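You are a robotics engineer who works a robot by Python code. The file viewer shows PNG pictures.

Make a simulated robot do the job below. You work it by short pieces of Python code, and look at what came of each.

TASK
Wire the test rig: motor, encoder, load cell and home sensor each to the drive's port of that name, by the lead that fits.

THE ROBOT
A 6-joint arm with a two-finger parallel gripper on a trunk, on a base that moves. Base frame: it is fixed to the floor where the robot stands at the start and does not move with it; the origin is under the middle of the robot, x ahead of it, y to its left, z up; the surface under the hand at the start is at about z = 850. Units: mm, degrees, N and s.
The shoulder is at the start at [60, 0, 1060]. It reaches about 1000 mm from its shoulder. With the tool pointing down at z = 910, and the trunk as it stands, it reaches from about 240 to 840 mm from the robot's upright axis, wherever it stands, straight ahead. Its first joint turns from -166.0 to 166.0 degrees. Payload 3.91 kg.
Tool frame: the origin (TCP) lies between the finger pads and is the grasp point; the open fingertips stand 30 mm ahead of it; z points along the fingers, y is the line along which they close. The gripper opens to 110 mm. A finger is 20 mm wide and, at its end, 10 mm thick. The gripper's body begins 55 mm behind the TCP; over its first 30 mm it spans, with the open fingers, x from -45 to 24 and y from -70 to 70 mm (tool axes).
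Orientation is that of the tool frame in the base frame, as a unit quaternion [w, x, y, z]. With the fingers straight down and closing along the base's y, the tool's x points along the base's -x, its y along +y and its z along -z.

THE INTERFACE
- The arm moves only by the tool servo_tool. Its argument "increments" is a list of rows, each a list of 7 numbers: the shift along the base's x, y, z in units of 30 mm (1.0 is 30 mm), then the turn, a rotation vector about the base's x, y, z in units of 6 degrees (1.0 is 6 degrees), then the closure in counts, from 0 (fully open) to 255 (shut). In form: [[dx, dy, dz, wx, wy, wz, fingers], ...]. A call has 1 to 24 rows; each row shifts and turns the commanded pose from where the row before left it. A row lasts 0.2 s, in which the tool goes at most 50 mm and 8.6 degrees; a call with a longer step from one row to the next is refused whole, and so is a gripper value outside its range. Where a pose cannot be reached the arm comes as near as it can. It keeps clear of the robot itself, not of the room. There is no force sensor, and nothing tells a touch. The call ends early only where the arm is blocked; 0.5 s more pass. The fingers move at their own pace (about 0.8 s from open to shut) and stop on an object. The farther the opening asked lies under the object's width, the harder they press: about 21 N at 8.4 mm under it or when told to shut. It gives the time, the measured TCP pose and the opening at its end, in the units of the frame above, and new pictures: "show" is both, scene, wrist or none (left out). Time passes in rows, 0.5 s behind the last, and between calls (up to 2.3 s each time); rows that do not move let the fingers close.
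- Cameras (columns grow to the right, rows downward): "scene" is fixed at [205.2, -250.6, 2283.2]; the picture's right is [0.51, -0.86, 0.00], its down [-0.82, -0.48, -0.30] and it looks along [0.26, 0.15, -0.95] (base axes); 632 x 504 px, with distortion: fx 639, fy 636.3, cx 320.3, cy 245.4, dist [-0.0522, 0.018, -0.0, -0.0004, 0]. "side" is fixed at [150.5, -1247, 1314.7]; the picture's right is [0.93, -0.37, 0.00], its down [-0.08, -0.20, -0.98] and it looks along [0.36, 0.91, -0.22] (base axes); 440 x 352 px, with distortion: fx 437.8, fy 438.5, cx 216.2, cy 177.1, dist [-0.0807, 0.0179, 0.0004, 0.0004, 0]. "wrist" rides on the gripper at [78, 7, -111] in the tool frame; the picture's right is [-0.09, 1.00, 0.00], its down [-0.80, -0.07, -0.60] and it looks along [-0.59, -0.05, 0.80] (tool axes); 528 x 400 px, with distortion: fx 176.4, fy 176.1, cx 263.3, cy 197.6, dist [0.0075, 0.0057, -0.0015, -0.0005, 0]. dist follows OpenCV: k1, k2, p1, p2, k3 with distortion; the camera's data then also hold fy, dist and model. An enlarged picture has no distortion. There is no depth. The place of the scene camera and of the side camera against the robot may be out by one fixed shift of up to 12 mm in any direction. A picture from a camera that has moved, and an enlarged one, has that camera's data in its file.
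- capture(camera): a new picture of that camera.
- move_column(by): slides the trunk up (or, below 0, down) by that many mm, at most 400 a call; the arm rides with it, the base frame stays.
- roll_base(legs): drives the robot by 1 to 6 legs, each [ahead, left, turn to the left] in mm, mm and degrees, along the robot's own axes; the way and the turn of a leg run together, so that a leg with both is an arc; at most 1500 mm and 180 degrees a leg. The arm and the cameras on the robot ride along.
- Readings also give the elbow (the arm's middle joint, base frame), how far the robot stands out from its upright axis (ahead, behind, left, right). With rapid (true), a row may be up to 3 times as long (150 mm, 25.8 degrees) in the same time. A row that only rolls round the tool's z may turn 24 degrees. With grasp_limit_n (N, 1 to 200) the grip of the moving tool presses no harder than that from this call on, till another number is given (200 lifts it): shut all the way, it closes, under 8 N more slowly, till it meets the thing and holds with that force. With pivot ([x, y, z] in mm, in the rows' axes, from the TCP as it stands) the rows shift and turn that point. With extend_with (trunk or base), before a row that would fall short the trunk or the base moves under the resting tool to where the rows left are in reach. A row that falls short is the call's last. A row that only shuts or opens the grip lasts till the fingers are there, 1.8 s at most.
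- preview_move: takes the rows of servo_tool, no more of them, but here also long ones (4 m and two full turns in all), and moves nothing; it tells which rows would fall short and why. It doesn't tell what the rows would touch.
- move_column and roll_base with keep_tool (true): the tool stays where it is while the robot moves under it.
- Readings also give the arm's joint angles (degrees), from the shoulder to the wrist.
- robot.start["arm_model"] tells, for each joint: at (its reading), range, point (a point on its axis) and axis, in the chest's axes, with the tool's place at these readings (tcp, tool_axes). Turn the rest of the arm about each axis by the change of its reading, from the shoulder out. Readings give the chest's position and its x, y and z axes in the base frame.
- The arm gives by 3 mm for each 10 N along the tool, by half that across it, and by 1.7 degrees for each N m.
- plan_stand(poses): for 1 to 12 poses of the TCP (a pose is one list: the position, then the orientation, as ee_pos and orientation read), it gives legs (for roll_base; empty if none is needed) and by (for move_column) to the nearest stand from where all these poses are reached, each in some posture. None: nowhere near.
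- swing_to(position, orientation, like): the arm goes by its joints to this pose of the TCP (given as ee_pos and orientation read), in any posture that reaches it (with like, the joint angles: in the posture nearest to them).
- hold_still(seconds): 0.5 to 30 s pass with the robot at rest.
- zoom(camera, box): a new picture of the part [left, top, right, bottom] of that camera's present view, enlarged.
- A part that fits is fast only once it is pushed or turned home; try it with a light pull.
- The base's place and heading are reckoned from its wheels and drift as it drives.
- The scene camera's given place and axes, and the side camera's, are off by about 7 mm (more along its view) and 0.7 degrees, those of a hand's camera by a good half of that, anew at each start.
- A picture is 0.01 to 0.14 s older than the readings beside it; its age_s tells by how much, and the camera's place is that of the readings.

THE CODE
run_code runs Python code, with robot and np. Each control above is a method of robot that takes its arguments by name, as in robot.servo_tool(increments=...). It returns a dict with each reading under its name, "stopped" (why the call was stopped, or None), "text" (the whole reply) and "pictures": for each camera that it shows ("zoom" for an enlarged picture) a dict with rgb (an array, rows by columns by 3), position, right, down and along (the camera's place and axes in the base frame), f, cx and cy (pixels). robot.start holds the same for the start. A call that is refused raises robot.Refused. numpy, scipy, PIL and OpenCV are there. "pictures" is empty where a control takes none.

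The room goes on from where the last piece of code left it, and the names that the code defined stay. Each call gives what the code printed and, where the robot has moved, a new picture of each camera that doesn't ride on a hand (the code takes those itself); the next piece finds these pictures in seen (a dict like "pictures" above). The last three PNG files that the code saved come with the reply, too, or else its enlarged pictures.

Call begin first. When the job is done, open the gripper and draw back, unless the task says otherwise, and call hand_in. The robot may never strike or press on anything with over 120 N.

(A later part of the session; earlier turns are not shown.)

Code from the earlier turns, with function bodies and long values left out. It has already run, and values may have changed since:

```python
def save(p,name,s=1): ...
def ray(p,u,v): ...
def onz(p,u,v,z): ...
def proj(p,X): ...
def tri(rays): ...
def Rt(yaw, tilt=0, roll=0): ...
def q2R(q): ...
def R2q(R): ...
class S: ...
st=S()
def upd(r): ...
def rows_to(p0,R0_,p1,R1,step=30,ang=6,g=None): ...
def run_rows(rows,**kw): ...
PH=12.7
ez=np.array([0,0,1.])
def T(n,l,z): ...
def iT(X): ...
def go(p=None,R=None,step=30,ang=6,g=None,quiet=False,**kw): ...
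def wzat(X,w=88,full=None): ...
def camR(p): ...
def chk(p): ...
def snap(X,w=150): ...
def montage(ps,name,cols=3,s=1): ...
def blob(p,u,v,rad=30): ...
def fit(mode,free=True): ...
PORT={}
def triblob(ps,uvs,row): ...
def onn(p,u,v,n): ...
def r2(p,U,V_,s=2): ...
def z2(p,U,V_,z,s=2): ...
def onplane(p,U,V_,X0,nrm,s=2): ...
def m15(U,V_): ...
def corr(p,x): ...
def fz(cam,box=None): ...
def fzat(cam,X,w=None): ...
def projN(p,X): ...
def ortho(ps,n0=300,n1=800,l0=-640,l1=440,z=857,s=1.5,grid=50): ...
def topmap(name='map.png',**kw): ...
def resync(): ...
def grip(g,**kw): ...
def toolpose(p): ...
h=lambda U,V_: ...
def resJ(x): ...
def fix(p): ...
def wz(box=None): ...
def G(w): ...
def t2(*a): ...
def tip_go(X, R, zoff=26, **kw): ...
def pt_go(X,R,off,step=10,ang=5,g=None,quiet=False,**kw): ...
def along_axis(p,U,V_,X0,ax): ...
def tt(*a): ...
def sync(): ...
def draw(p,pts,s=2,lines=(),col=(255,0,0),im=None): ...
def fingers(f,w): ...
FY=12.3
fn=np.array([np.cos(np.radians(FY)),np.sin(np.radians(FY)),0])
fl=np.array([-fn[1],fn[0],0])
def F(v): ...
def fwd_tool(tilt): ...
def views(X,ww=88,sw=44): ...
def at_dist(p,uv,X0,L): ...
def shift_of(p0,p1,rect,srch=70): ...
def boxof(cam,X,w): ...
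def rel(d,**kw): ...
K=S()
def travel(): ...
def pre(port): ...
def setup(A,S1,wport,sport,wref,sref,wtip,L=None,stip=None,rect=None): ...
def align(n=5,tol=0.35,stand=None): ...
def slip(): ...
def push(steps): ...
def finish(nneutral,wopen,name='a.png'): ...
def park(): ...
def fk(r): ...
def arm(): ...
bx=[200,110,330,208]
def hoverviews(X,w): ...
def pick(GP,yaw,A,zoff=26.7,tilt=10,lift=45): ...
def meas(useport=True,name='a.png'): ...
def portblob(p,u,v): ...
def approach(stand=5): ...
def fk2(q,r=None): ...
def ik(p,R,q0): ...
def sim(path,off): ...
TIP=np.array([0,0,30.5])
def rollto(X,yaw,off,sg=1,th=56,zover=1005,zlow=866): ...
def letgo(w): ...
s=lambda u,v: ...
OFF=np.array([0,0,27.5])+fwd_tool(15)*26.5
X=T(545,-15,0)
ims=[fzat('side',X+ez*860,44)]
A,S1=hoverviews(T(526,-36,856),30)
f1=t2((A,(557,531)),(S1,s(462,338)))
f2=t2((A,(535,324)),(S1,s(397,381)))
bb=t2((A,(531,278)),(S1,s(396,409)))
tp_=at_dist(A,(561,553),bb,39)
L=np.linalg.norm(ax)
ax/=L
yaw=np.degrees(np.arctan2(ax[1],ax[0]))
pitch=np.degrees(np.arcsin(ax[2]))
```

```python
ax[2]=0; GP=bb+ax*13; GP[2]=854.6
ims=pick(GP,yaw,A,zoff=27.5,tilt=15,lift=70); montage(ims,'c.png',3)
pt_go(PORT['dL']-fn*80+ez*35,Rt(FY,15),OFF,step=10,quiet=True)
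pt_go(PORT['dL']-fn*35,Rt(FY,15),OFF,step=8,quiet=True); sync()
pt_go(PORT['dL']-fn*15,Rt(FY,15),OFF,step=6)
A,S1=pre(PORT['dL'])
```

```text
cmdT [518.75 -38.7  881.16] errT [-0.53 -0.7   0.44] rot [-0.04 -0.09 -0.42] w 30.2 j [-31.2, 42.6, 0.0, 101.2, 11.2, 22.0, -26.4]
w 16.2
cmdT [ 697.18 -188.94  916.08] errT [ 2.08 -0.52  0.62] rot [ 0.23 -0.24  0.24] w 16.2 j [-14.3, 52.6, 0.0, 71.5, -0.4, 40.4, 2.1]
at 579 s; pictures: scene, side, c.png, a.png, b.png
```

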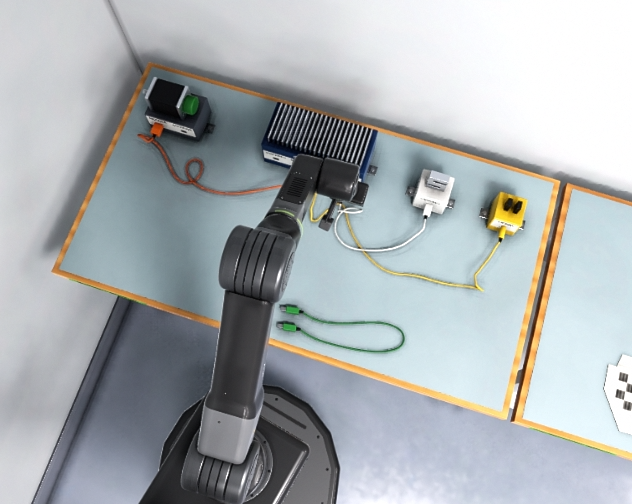

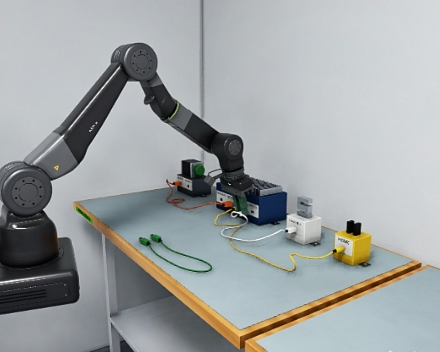

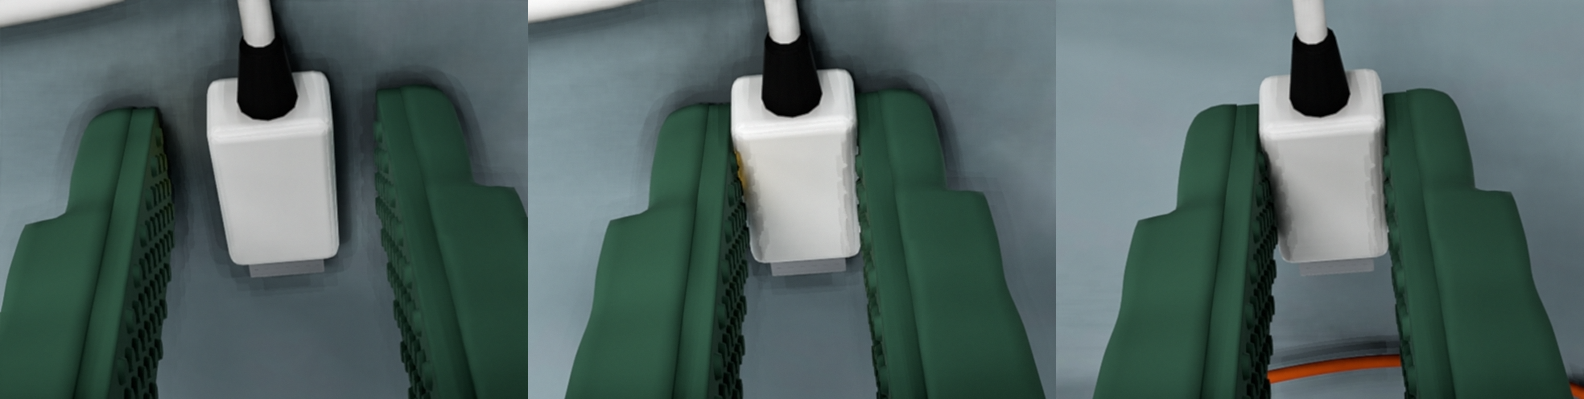

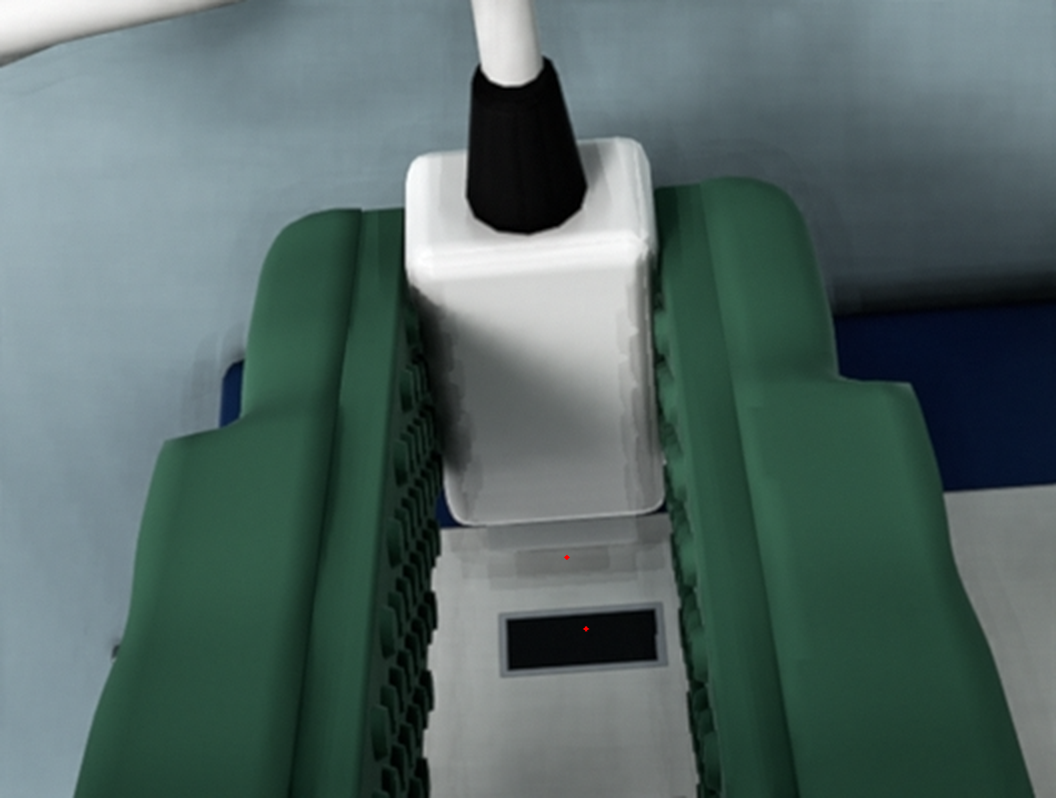

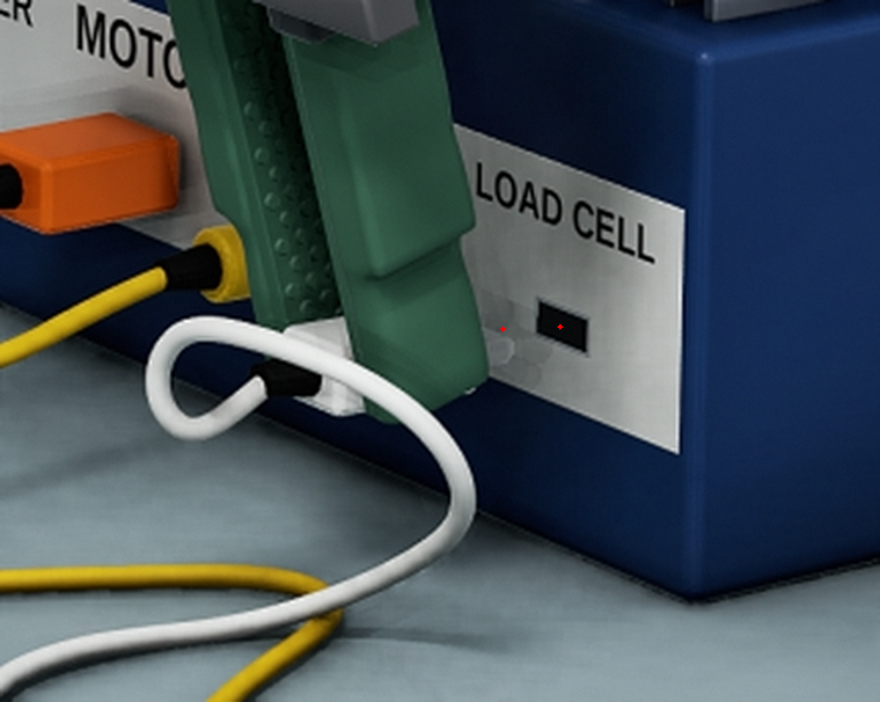

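```python
d=setup(A,S1,(583,639),(562.5,325.5),(527,192),(309,374),(559.5,539),39.0,(493,340),(345,215,465,385))
Tt=K.Pq-fn*d[0]-fl*d[1]-ez*d[2]
a=onplane(A,485,551,Tt,fn); b=onplane(A,635,541.5,Tt,fn); print('blade edge',F(b-a))
a=onplane(A,506,619,K.Pq,fn); b=onplane(A,656,609,K.Pq,fn); print('port edge',F(b-a))
```

```text
[ 746.45 -189.55  889.86] [0.26, 0.26]
[ 692.62 -189.92  890.89] [0.37, 0.37]
by length: port-tip [14.83  1.16 -0.7 ] yaw -0.6079186912831334 pitch -0.4882800786939699
[ 730.96 -190.5   890.43] [0.52, 0.52]
by stereo: port-tip [15.49  1.06 -0.58] yaw -0.4615721408290852 pitch -0.6847783747470568 len 38.342301044284916
blade edge [-0.   12.43  0.18]
port edge [-0.   13.46  0.11]
at 579 s; pictures: none, as the robot has not moved
```

```python
Rr=t2((A,(527,192)),(S1,(309,374))); print('depth',np.linalg.norm(Rr-A['position']),'in tool',(Rr-A['P'])@A['Rt'])
o,dd=r2(A,527,192)
for D in (148,150,152,154):
    R_=o+dd*D
    out=[]
    for uv in ((563.5,550.5),(559.5,539)):
        a=F(at_dist(A,uv,R_,39)-R_); out.append(round(np.degrees(np.arctan2(a[2],a[0])),2))
    wdt=np.linalg.norm(onplane(A,405,215,R_+fn*1.5,fn)-onplane(A,655,197,R_+fn*1.5,fn))
    wf=np.linalg.norm(onz(A,*h(447,505),R_[2]+4.5)-onz(A,*h(665,492),R_[2]+4.5))
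    print(D,out,round(wdt,2),round(wf,2))
```

```text
[ 692.62 -189.92  890.89] [0.37, 0.37]
depth 146.11676697726233 in tool [13.3   0.1  24.48]
148 [np.float64(1.3), np.float64(-0.57)] 17.54 17.12
150 [np.float64(1.94), np.float64(0.04)] 17.78 17.36
152 [np.float64(2.6), np.float64(0.66)] 18.01 17.6
154 [np.float64(3.26), np.float64(1.29)] 18.24 17.85
at 579 s; pictures: none, as the robot has not moved
```

```python
pt_go(st.cp+st.cR@OFF+fn*(d[0]-9.5)+fl*d[1]+ez*d[2],Rt(FY+0.4,15.5),OFF,step=1.5,quiet=True)
d=approach(6.5)
rel([1.5,d[1]*0.6,d[2]*0.6],step=1,quiet=True); d=meas(name='a.png')
```

```text
port-tip [10.21  0.19 -1.06] [0.64, 0.64] [0.62, 0.62] q 0.99
port-tip [ 6.45 -0.2   0.26] [0.41, 0.41] [0.31, 0.31] q 0.98
port-tip [ 5.68 -0.19  0.04] [0.68, 0.68] [0.54, 0.54] q 0.98
at 582 s; pictures: scene, side, a.png
```

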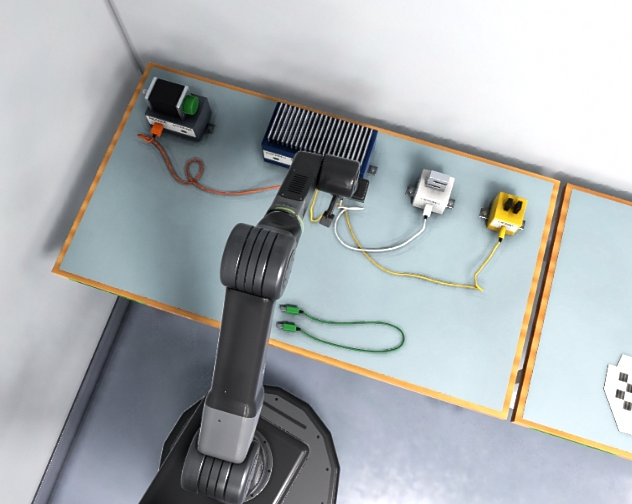

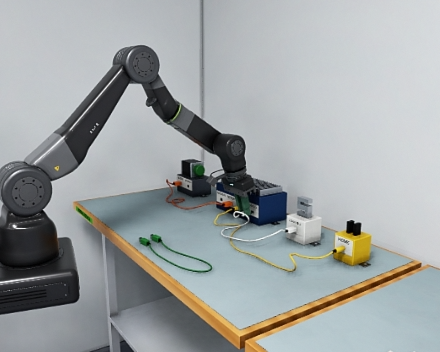

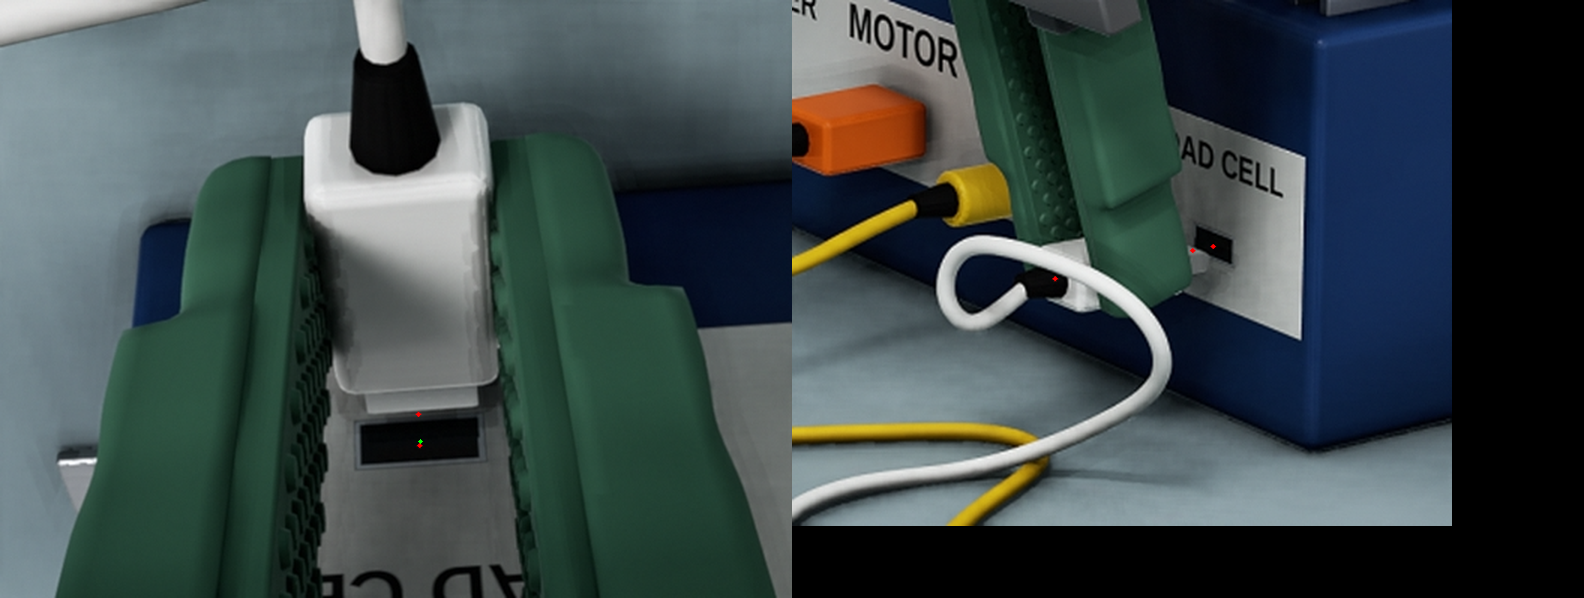

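```python
push([3,2.5,2.5,2.5,2.5])
meas(False,'a.png')
```

```text
step 3 cmd n 712.1 gap [1.61 0.61] q 0.99 err [ 1.43 -0.52 -0.16] rot [-0.01  0.    0.16] slip [-0.17 -0.1 ]
step 2.5 cmd n 714.6 gap [0.53 0.59] q 0.99 err [0.26 0.42 0.14] rot [ 0.   -0.12  0.17] slip [-0.01 -3.22]
step 2.5 cmd n 717.1 gap [-1.05  1.03] q 0.98 err [-1.18 -0.33  1.54] rot [-0.01  0.    0.16] slip [-0.04 -3.24]
step 2.5 cmd n 719.6 gap [-3.31  1.56] q 0.97 err [-0.87 -1.04  1.04] rot [0.08 0.24 0.18] slip [-0.09 -3.27]
step 2.5 cmd n 722.1 gap [-4.18  1.65] q 0.96 err [-2.41 -0.43  0.24] rot [-0.04  0.23  0.16] slip [-0.12 -3.29]
port-tip(no blob) [-3.64  0.64  1.8 ] [0.22, 0.22] q 0.96
at 585 s; pictures: scene, side, a.png
```

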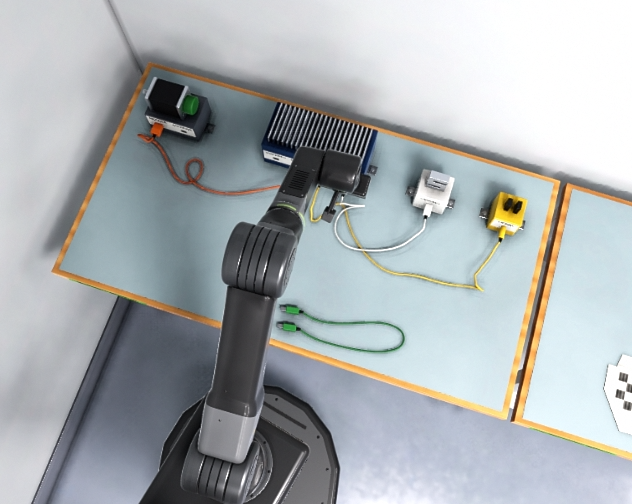

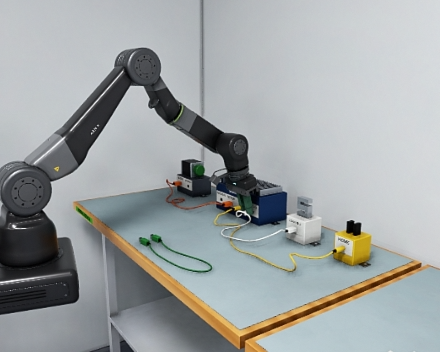

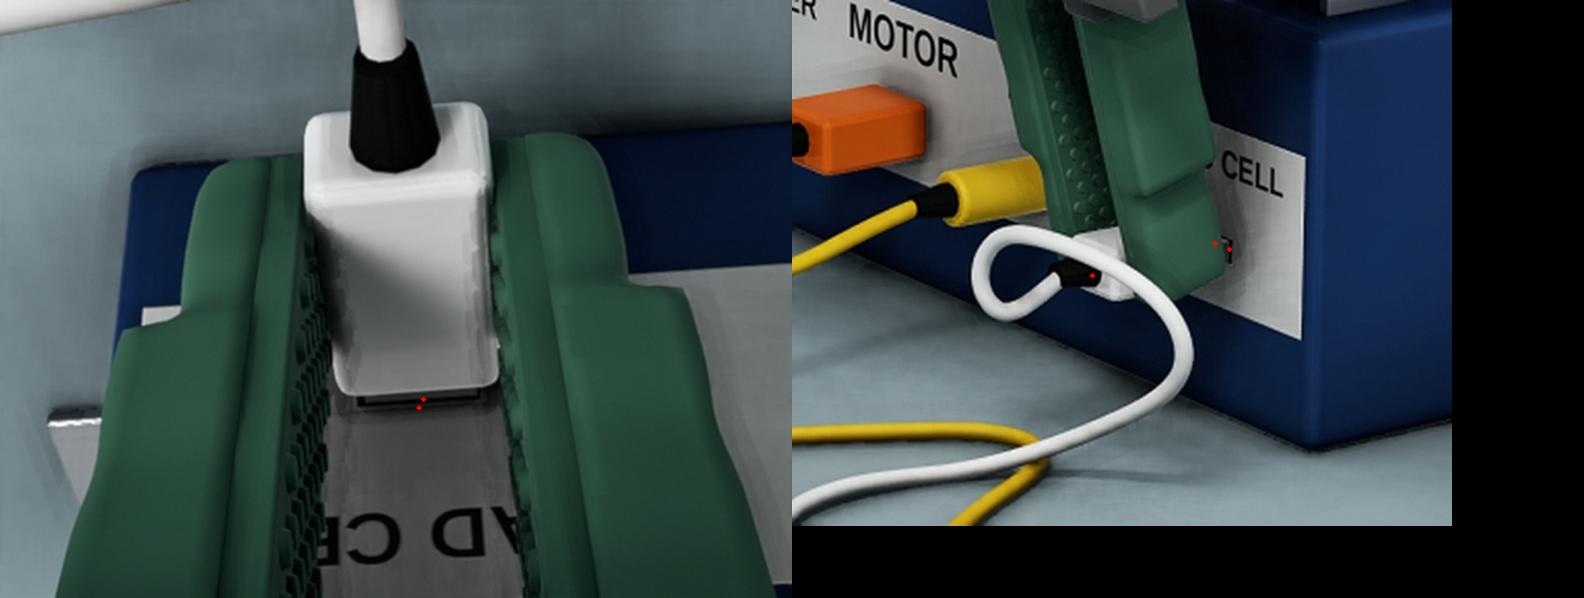

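```python
K.S0=fz('side',K.sbox); K.sref=np.array([400,367.]); K.rect=(455,170,550,370)
push([2.5,2.5,2,2,2])
meas(False,'a.png')
```

```text
step 2.5 cmd n 724.6 gap [-7.22  2.06] q 0.98 err [-2.09 -0.64  0.74] rot [-0.04  0.23  0.16] slip [-0.13 -3.29]
step 2.5 cmd n 727.1 gap [-8.31  1.81] q 0.98 err [-2.89 -0.8   1.54] rot [-0.05  0.34  0.16] slip [-0.16 -3.36]
step 2 cmd n 729.1 gap [-8.39  1.78] q 0.98 err [-4.69 -0.85  1.54] rot [-0.16  0.57 -0.09] slip [-0.15 -3.36]
step 2 cmd n 731.1 gap [-8.38  1.77] q 0.97 err [-6.57 -0.77  1.64] rot [-0.19  0.69  0.03] slip [-0.18 -3.4 ]
step 2 cmd n 733.1 gap [-8.81  1.79] q 0.97 err [-8.38 -0.81  1.74] rot [-0.32  1.01 -0.1 ] slip [-0.26 -3.68]
port-tip(no blob) [-9.21  0.01  2.56] [0.23, 0.23] q 0.97
at 588 s; pictures: scene, side, a.png
```

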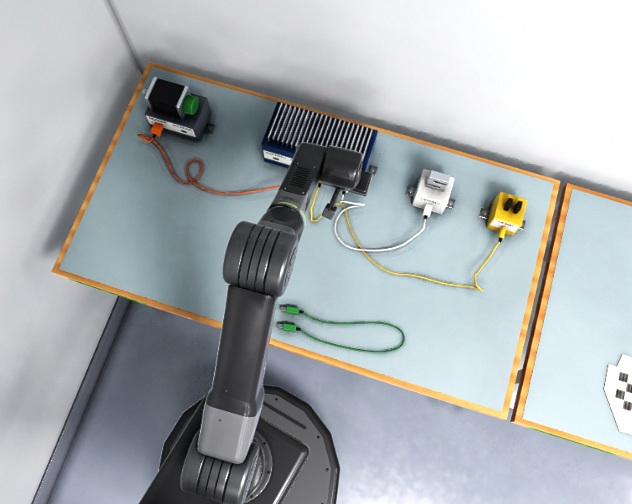

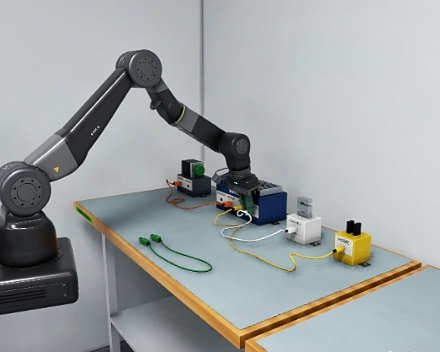

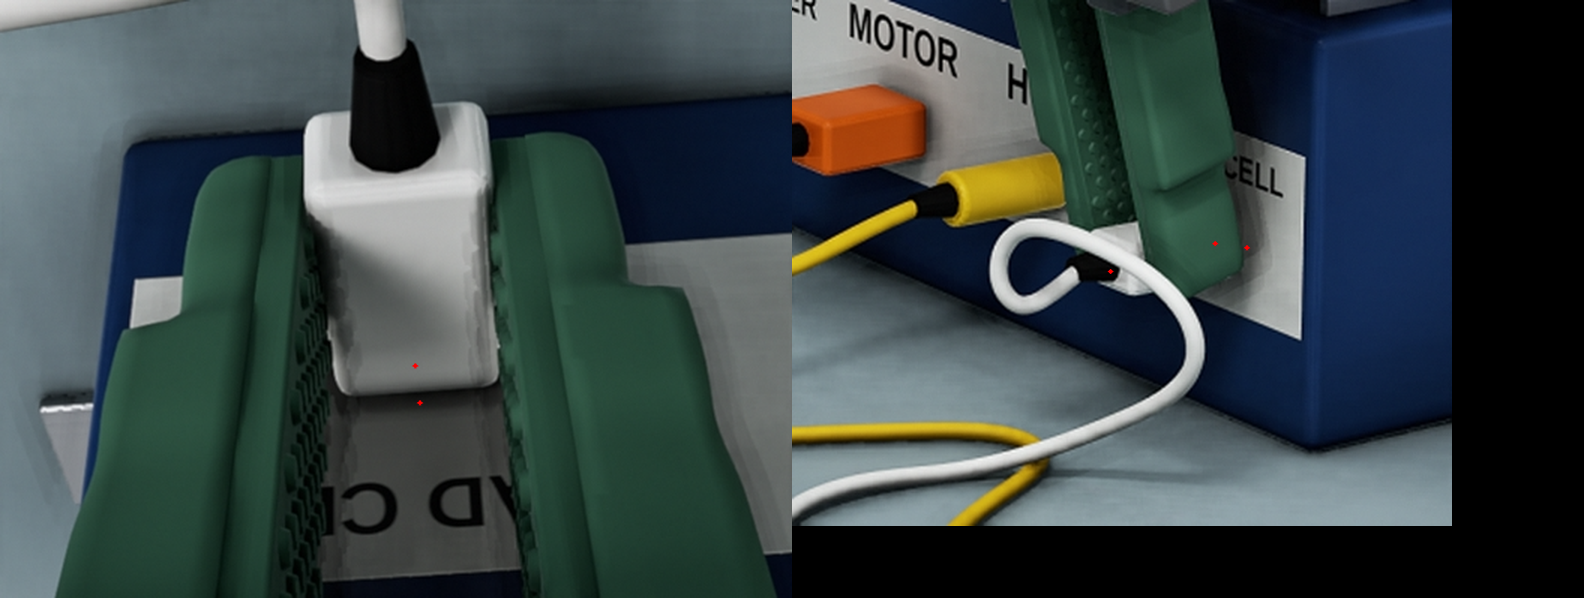

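```python
print(st.cp@fn, st.g)
finish(723.7,28)
```

```text
733.1141243152933 255
step -9.414124315293293 cmd n 723.7 gap [-8.39  2.11] q 0.98 err [ 0.62 -0.82  1.24] rot [-0.01  0.12  0.05] slip [-0.59 -4.82]
step -2.3 cmd n 721.4 gap [-8.49  2.6 ] q 0.98 err [ 2.75 -0.68  1.04] rot [-0.06 -0.36 -0.08] slip [-0.67 -4.81]
step 6.8 cmd n 728.2 gap [-8.25  2.16] q 0.98 err [-3.76 -0.75  1.34] rot [-0.16  0.45  0.04] slip [-0.65 -4.92]
step -4.2 cmd n 724.0 gap [-8.56  2.25] q 0.98 err [ 0.34 -0.73  1.34] rot [-0.26  0.32  0.02] slip [-0.64 -4.87]
27.9
at 597 s; pictures: scene, side, a.png
```

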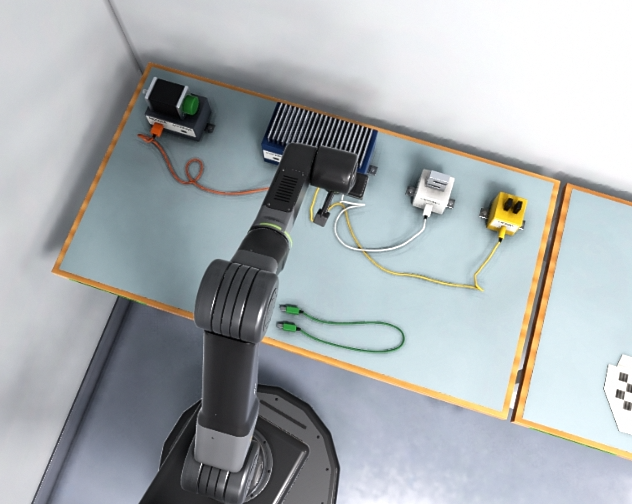

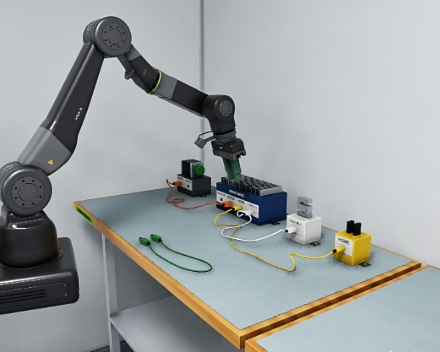

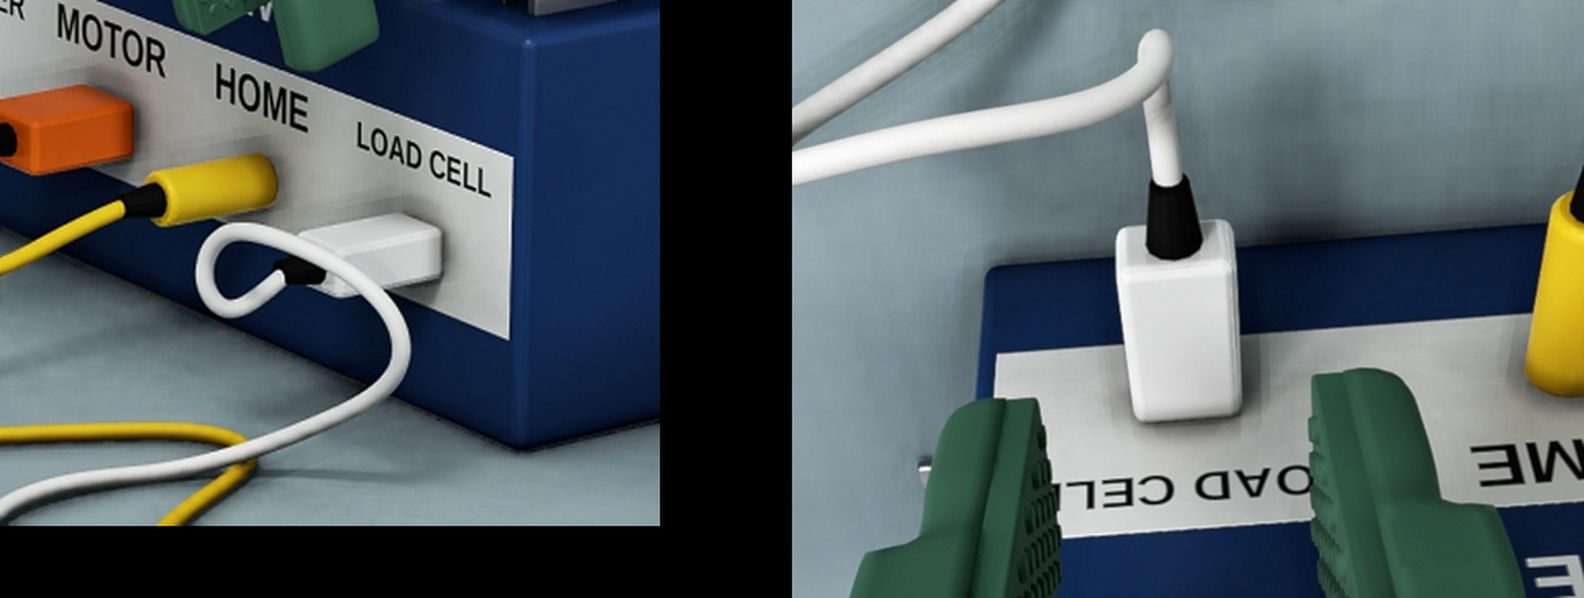

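```python
park(); topmap(l0=-450,s=1.3)
```

```text
at 600 s; pictures: scene, side, map.png
```

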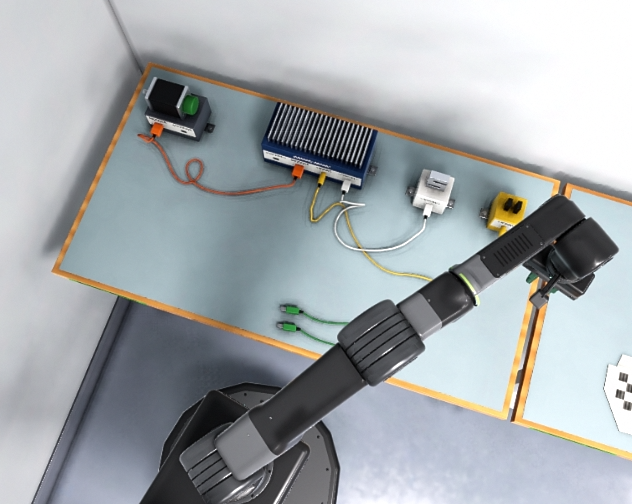

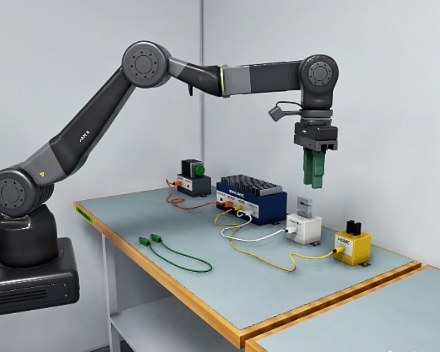

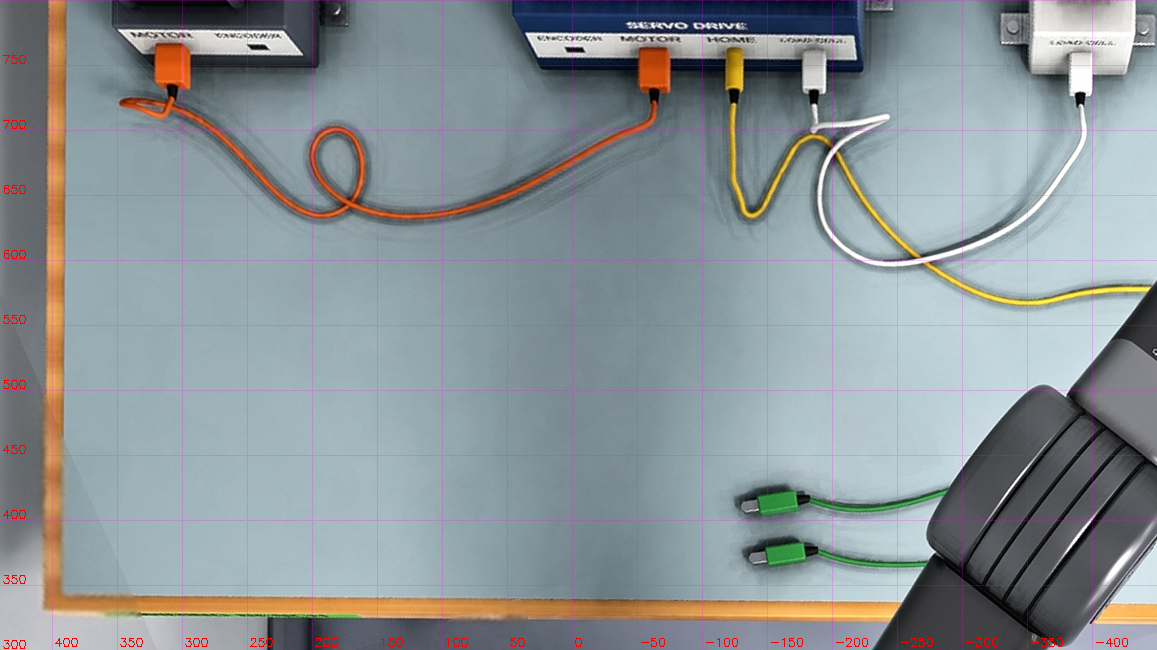

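```python
TIP=np.array([0,0,30.5])
print(st.r['joint angles'], st.g)
H=(T(412,-140,900),Rt(PH+93,0))
print('A: yaw0 sg+1'); sim([(T(430,-200,1000),Rt(PH+93,0)),H,(T(540,-30,900),Rt(PH+0,0)),(T(540,-30,950),Rt(PH+0,0,56)),(T(540,-30,1005),Rt(PH+0,0,100)),(T(540,-30,864),Rt(PH+0,0,56))],TIP)
print('A: yaw20 sg+1'); sim([(T(430,-200,1000),Rt(PH+93,0)),H,(T(540,-30,900),Rt(PH+20,0)),(T(540,-30,950),Rt(PH+20,0,56)),(T(540,-30,1005),Rt(PH+20,0,100)),(T(540,-30,864),Rt(PH+20,0,56))],TIP)
print('A: yaw50 sg-1'); sim([(T(430,-200,1000),Rt(PH+93,0)),H,(T(540,0,900),Rt(PH+50,0)),(T(540,0,950),Rt(PH+50,0,-56)),(T(540,0,1005),Rt(PH+50,0,-100)),(T(540,0,864),Rt(PH+50,0,-56))],TIP)
```

```text
[25.5, 54.9, 0.0, 30.2, -0.1, 94.7, -18.5] 190
A: yaw0 sg+1
q [-14.  20.   0. 104.  -0.  56. -92.] maxstep 6.0 min|j6| 56.0 e 0.0 wrist [ 430. -200. 1236.] fore [ 428. -135. 1236.]
q [-24.  30.   0. 114.  -0.  36. -82.] maxstep 7.0 min|j6| 36.0 e 0.0 wrist [ 412. -140. 1135.] fore [ 399.  -76. 1135.]
q [-34.  42.   0.  89.  -0.  49.  21.] maxstep 6.0 min|j6| 36.0 e 0.1 wrist [ 540.  -30. 1135.] fore [ 517.   31. 1135.]
q [ -7.  46.   0.  84.  59.  73. -37.] maxstep 7.0 min|j6| 49.0 e 0.0 wrist [ 540. -225. 1082.] fore [ 579. -196. 1125.]
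q [  1.  60.   0.  79.  86. 106. -49.] maxstep 4.0 min|j6| 73.0 e 0.0 wrist [ 540. -262.  964.] fore [ 589. -269. 1006.]
q [ -7.  56.   0.  83.  62.  69. -45.] maxstep 5.0 min|j6| 69.0 e 0.0 wrist [ 540. -225.  996.] fore [ 586. -200. 1034.]
A: yaw20 sg+1
q [-14.  20.   0. 104.  -0.  56. -92.] maxstep 6.0 min|j6| 56.0 e 0.0 wrist [ 430. -200. 1236.] fore [ 428. -135. 1236.]
q [-24.  30.   0. 114.  -0.  36. -82.] maxstep 7.0 min|j6| 36.0 e 0.0 wrist [ 412. -140. 1135.] fore [ 399.  -76. 1135.]
q [-34.  42.   0.  89.  -0.  49.   1.] maxstep 6.0 min|j6| 36.0 e 0.1 wrist [ 540.  -30. 1135.] fore [ 517.   31. 1135.]
q [-10.  51.   0.  72.  50.  88. -40.] maxstep 7.0 min|j6| 49.0 e 0.0 wrist [ 607. -213. 1082.] fore [ 636. -173. 1123.]
q [ -3.  65.   0.  66.  78. 119. -41.] maxstep 4.0 min|j6| 88.0 e 0.0 wrist [ 619. -248.  964.] fore [ 662. -241. 1013.]
q [-10.  61.   0.  72.  50.  82. -47.] maxstep 5.0 min|j6| 82.0 e 0.0 wrist [ 607. -213.  996.] fore [ 643. -174. 1033.]
A: yaw50 sg-1
q [-14.  20.   0. 104.  -0.  56. -92.] maxstep 6.0 min|j6| 56.0 e 0.0 wrist [ 430. -200. 1236.] fore [ 428. -135. 1236.]
q [-24.  30.   0. 114.  -0.  36. -82.] maxstep 7.0 min|j6| 36.0 e 0.0 wrist [ 412. -140. 1135.] fore [ 399.  -76. 1135.]
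q [-37.  43.   0.  88.  -0.  49. -26.] maxstep 8.0 min|j6| 36.0 e 0.0 wrist [ 540.    0. 1136.] fore [ 513.   59. 1136.]
q [-53.  44.   0. 112. -83.  56.  60.] maxstep 10.0 min|j6| 38.0 e 0.0 wrist [ 390.  126. 1082.] fore [ 340.   94. 1055.]
q [-56.  60.   0. 111. -99.  99.  81.] maxstep 6.0 min|j6| 56.0 e 0.0 wrist [362. 149. 964.] fore [323.  99. 954.]
q [-52.  55.   0. 111. -92.  55.  74.] maxstep 6.0 min|j6| 55.0 e 0.0 wrist [390. 126. 996.] fore [342.  84. 980.]
at 600 s; pictures: none, as the robot has not moved
```

```python
go(T(430,-200,1040),Rt(PH+93,0),step=40,g=G(20),quiet=True)
pt_go(T(411,-140,885),Rt(PH+93,0),TIP,step=15); sync()
A,S1=hoverviews(T(412,-150,858),20)
```

```text
cmdT [ 411.  -140.   915.5] errT [-1.35  0.94  0.3 ] rot [0.21 0.27 0.31] w 20.0 j [-23.6, 32.1, 0.0, 114.1, 0.4, 33.9, -82.7]
[array([410.92, 194.11]), array([298.52, 218.93]), array([467.88, 224.43]), array([354.75, 249.84])]
at 607 s; pictures: scene, side, a.png, b.png
```

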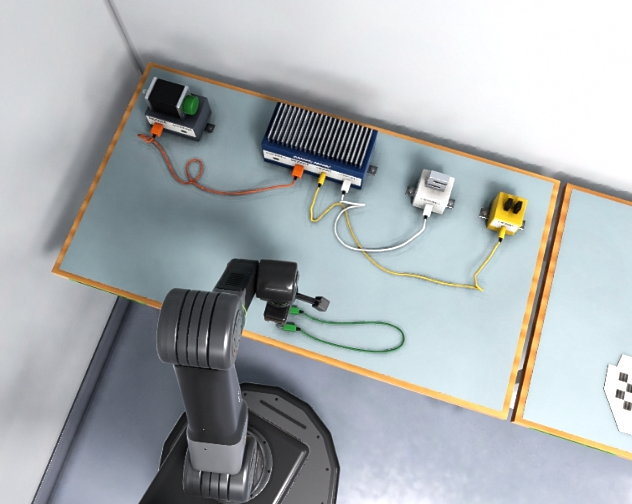

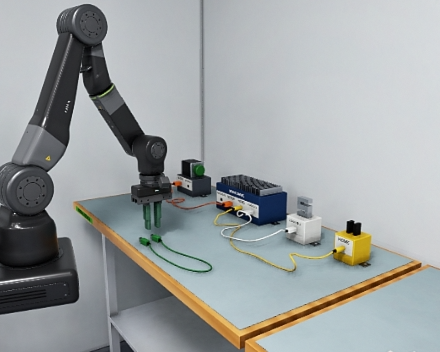

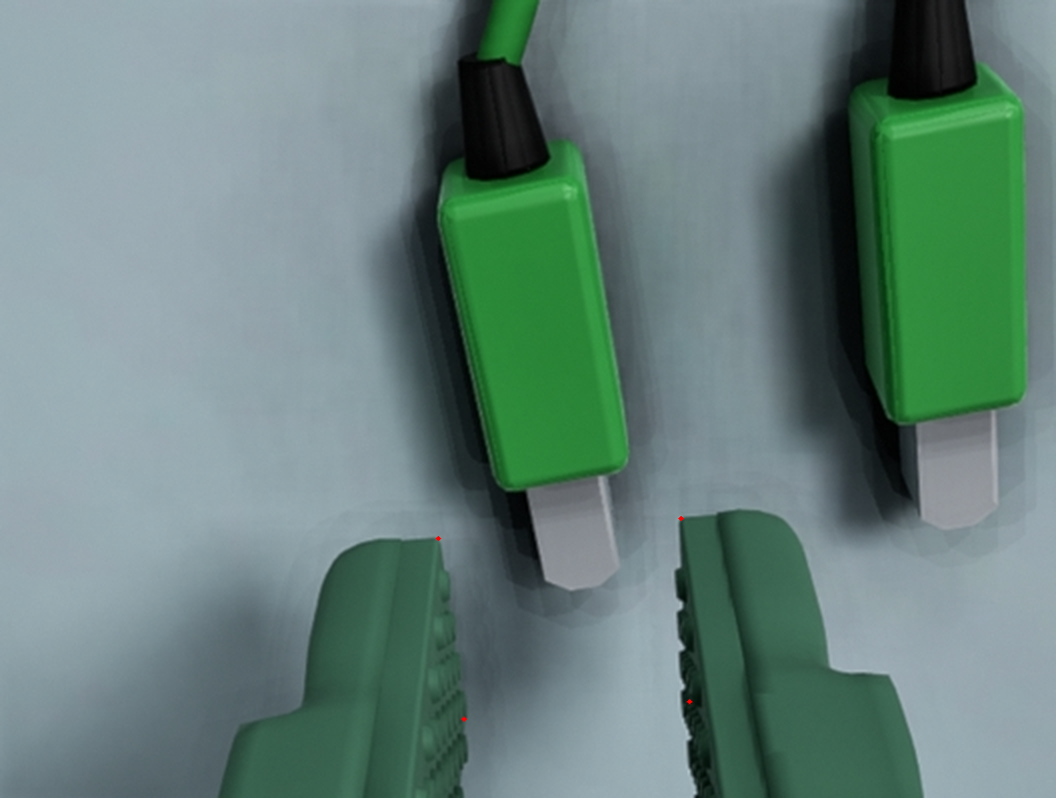

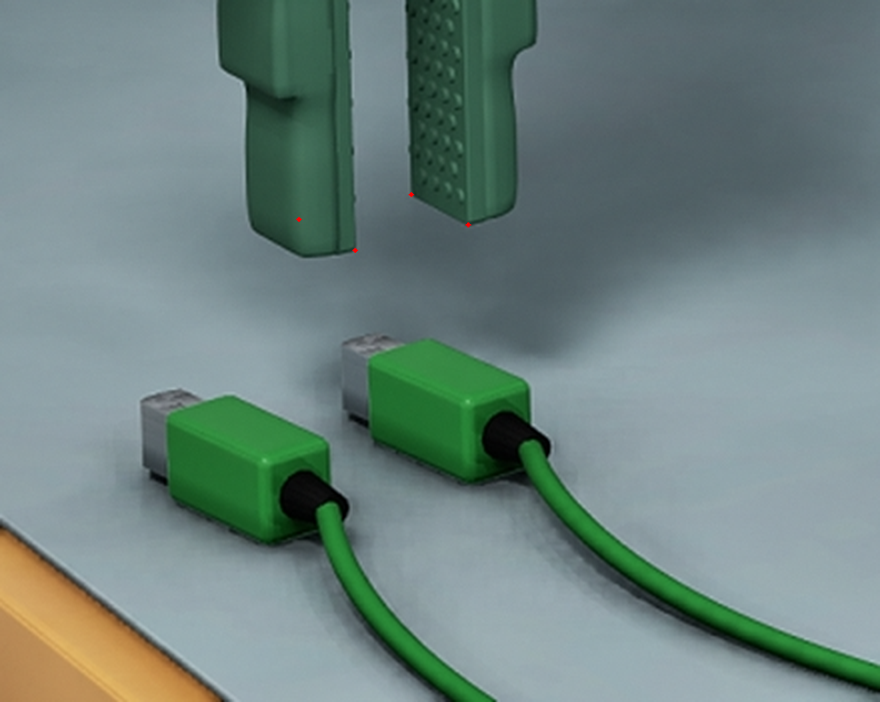

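```python
sh=np.array([-1,0])
a1=t2((A,(447,213)),(S1,s(527,383))); a2=t2((A,(573,192)),(S1,s(468,402)))
a3=t2((A,(503,487)),(S1,s(430,340))); a4=t2((A,(625,465)),(S1,s(372,355)))
rear=(a1+a2)/2; front=(a3+a4)/2; ax=front-rear; print(iT(rear),iT(front),np.linalg.norm(ax),np.degrees(np.arctan2(ax[1],ax[0]))-PH, np.linalg.norm(a1-a2))
zt=(rear[2]+front[2])/2
f2=z2(A,564,476,zt); r2_=z2(A,510,203,zt); tp=z2(A,580,587,zt-2.5); tb=z2(A,568,482,zt-2.5)
print(iT(f2),iT(r2_),iT(tp)); ax2=f2-r2_; print(np.degrees(np.arctan2(ax2[1],ax2[0]))-PH)
```

```text
[ 418.62 -170.75  864.07] [0.25, 0.25]
[ 406.95 -172.07  863.56] [0.22, 0.22]
[ 414.61 -143.09  864.09] [0.02, 0.02]
[ 402.36 -145.44  864.68] [0.21, 0.21]
[ 412.78 -171.41  863.82] [ 408.49 -144.26  864.39] 27.490263541488076 98.99212908913786 11.755058270852768
[ 408.35 -144.06  864.1 ] [ 412.56 -171.33  864.1 ] [ 406.98 -129.9   861.6 ]
98.77882282471558
at 607 s; pictures: none, as the robot has not moved
```

```python
u=ax2/np.linalg.norm(ax2); yawA=np.degrees(np.arctan2(u[1],u[0]))
GP=f2+u*11.8; GP[2]=856.3
ims=pick(GP,yawA,A,zoff=30.5,tilt=0,lift=30)
S1=fzat('side',GP+[0,0,25],60)
montage(ims+[S1],'a.png',2,1.3)
```

```text
cmdT [ 406.55 -132.4   886.8 ] errT [ 0.12 -0.76  1.4 ] rot [ 0.12 -0.22 -0.38] w 20.0 j [-25.0, 36.3, 0.0, 115.6, -0.1, 28.0, -86.1]
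w 7.0
at 612 s; pictures: scene, side, a.png
```

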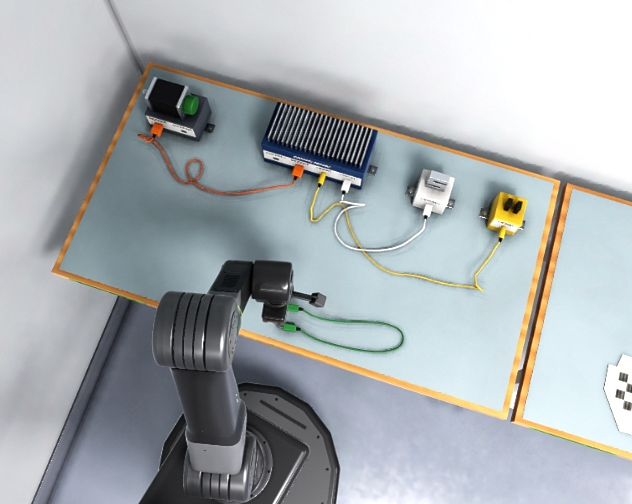

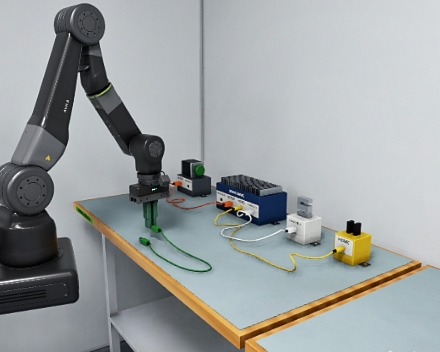

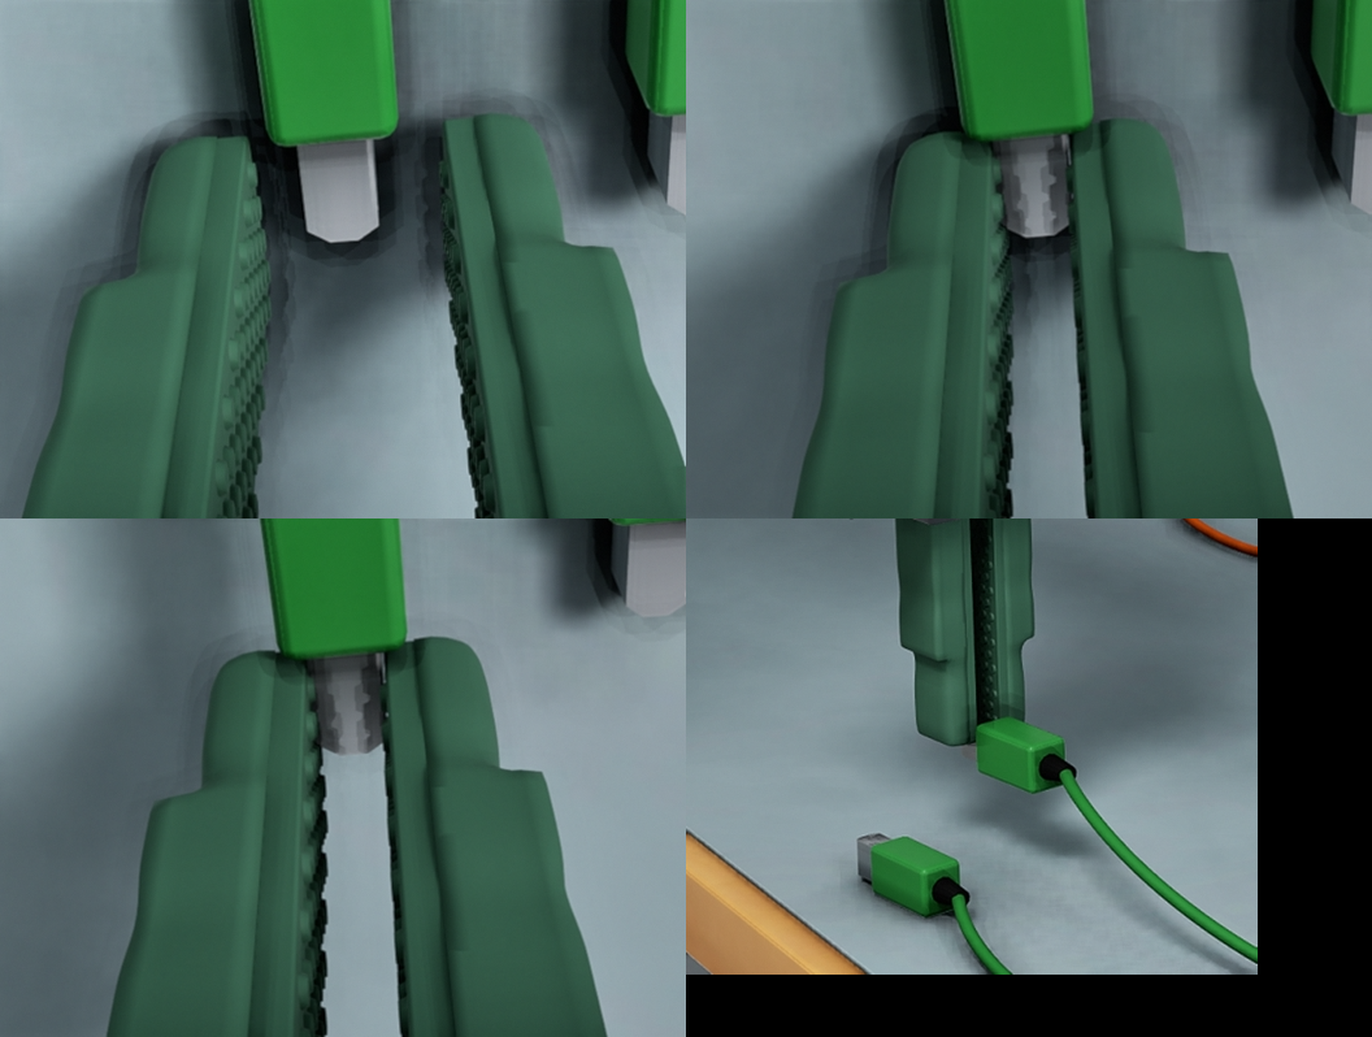

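```python
pt_go(T(440,-100,905),Rt(yawA-5,0),TIP,step=10,quiet=True)
pt_go(T(540,-10,905),Rt(PH+50,0),TIP,step=10,ang=4)
a=wz(); b=wz(bx); c=fzat('side',T(480,-170,870),170); d=fzat('scene',T(450,-170,860),220)
montage([a,b,c,d],'a.png',2,1.3)
```

```text
cmdT [540.  -10.  935.5] errT [2.12 0.69 3.4 ] rot [-0.29 -0.18  0.07] w 6.9 j [-35.5, 41.8, 0.0, 88.1, -0.5, 50.1, -27.0]
at 617 s; pictures: scene, side, a.png
```

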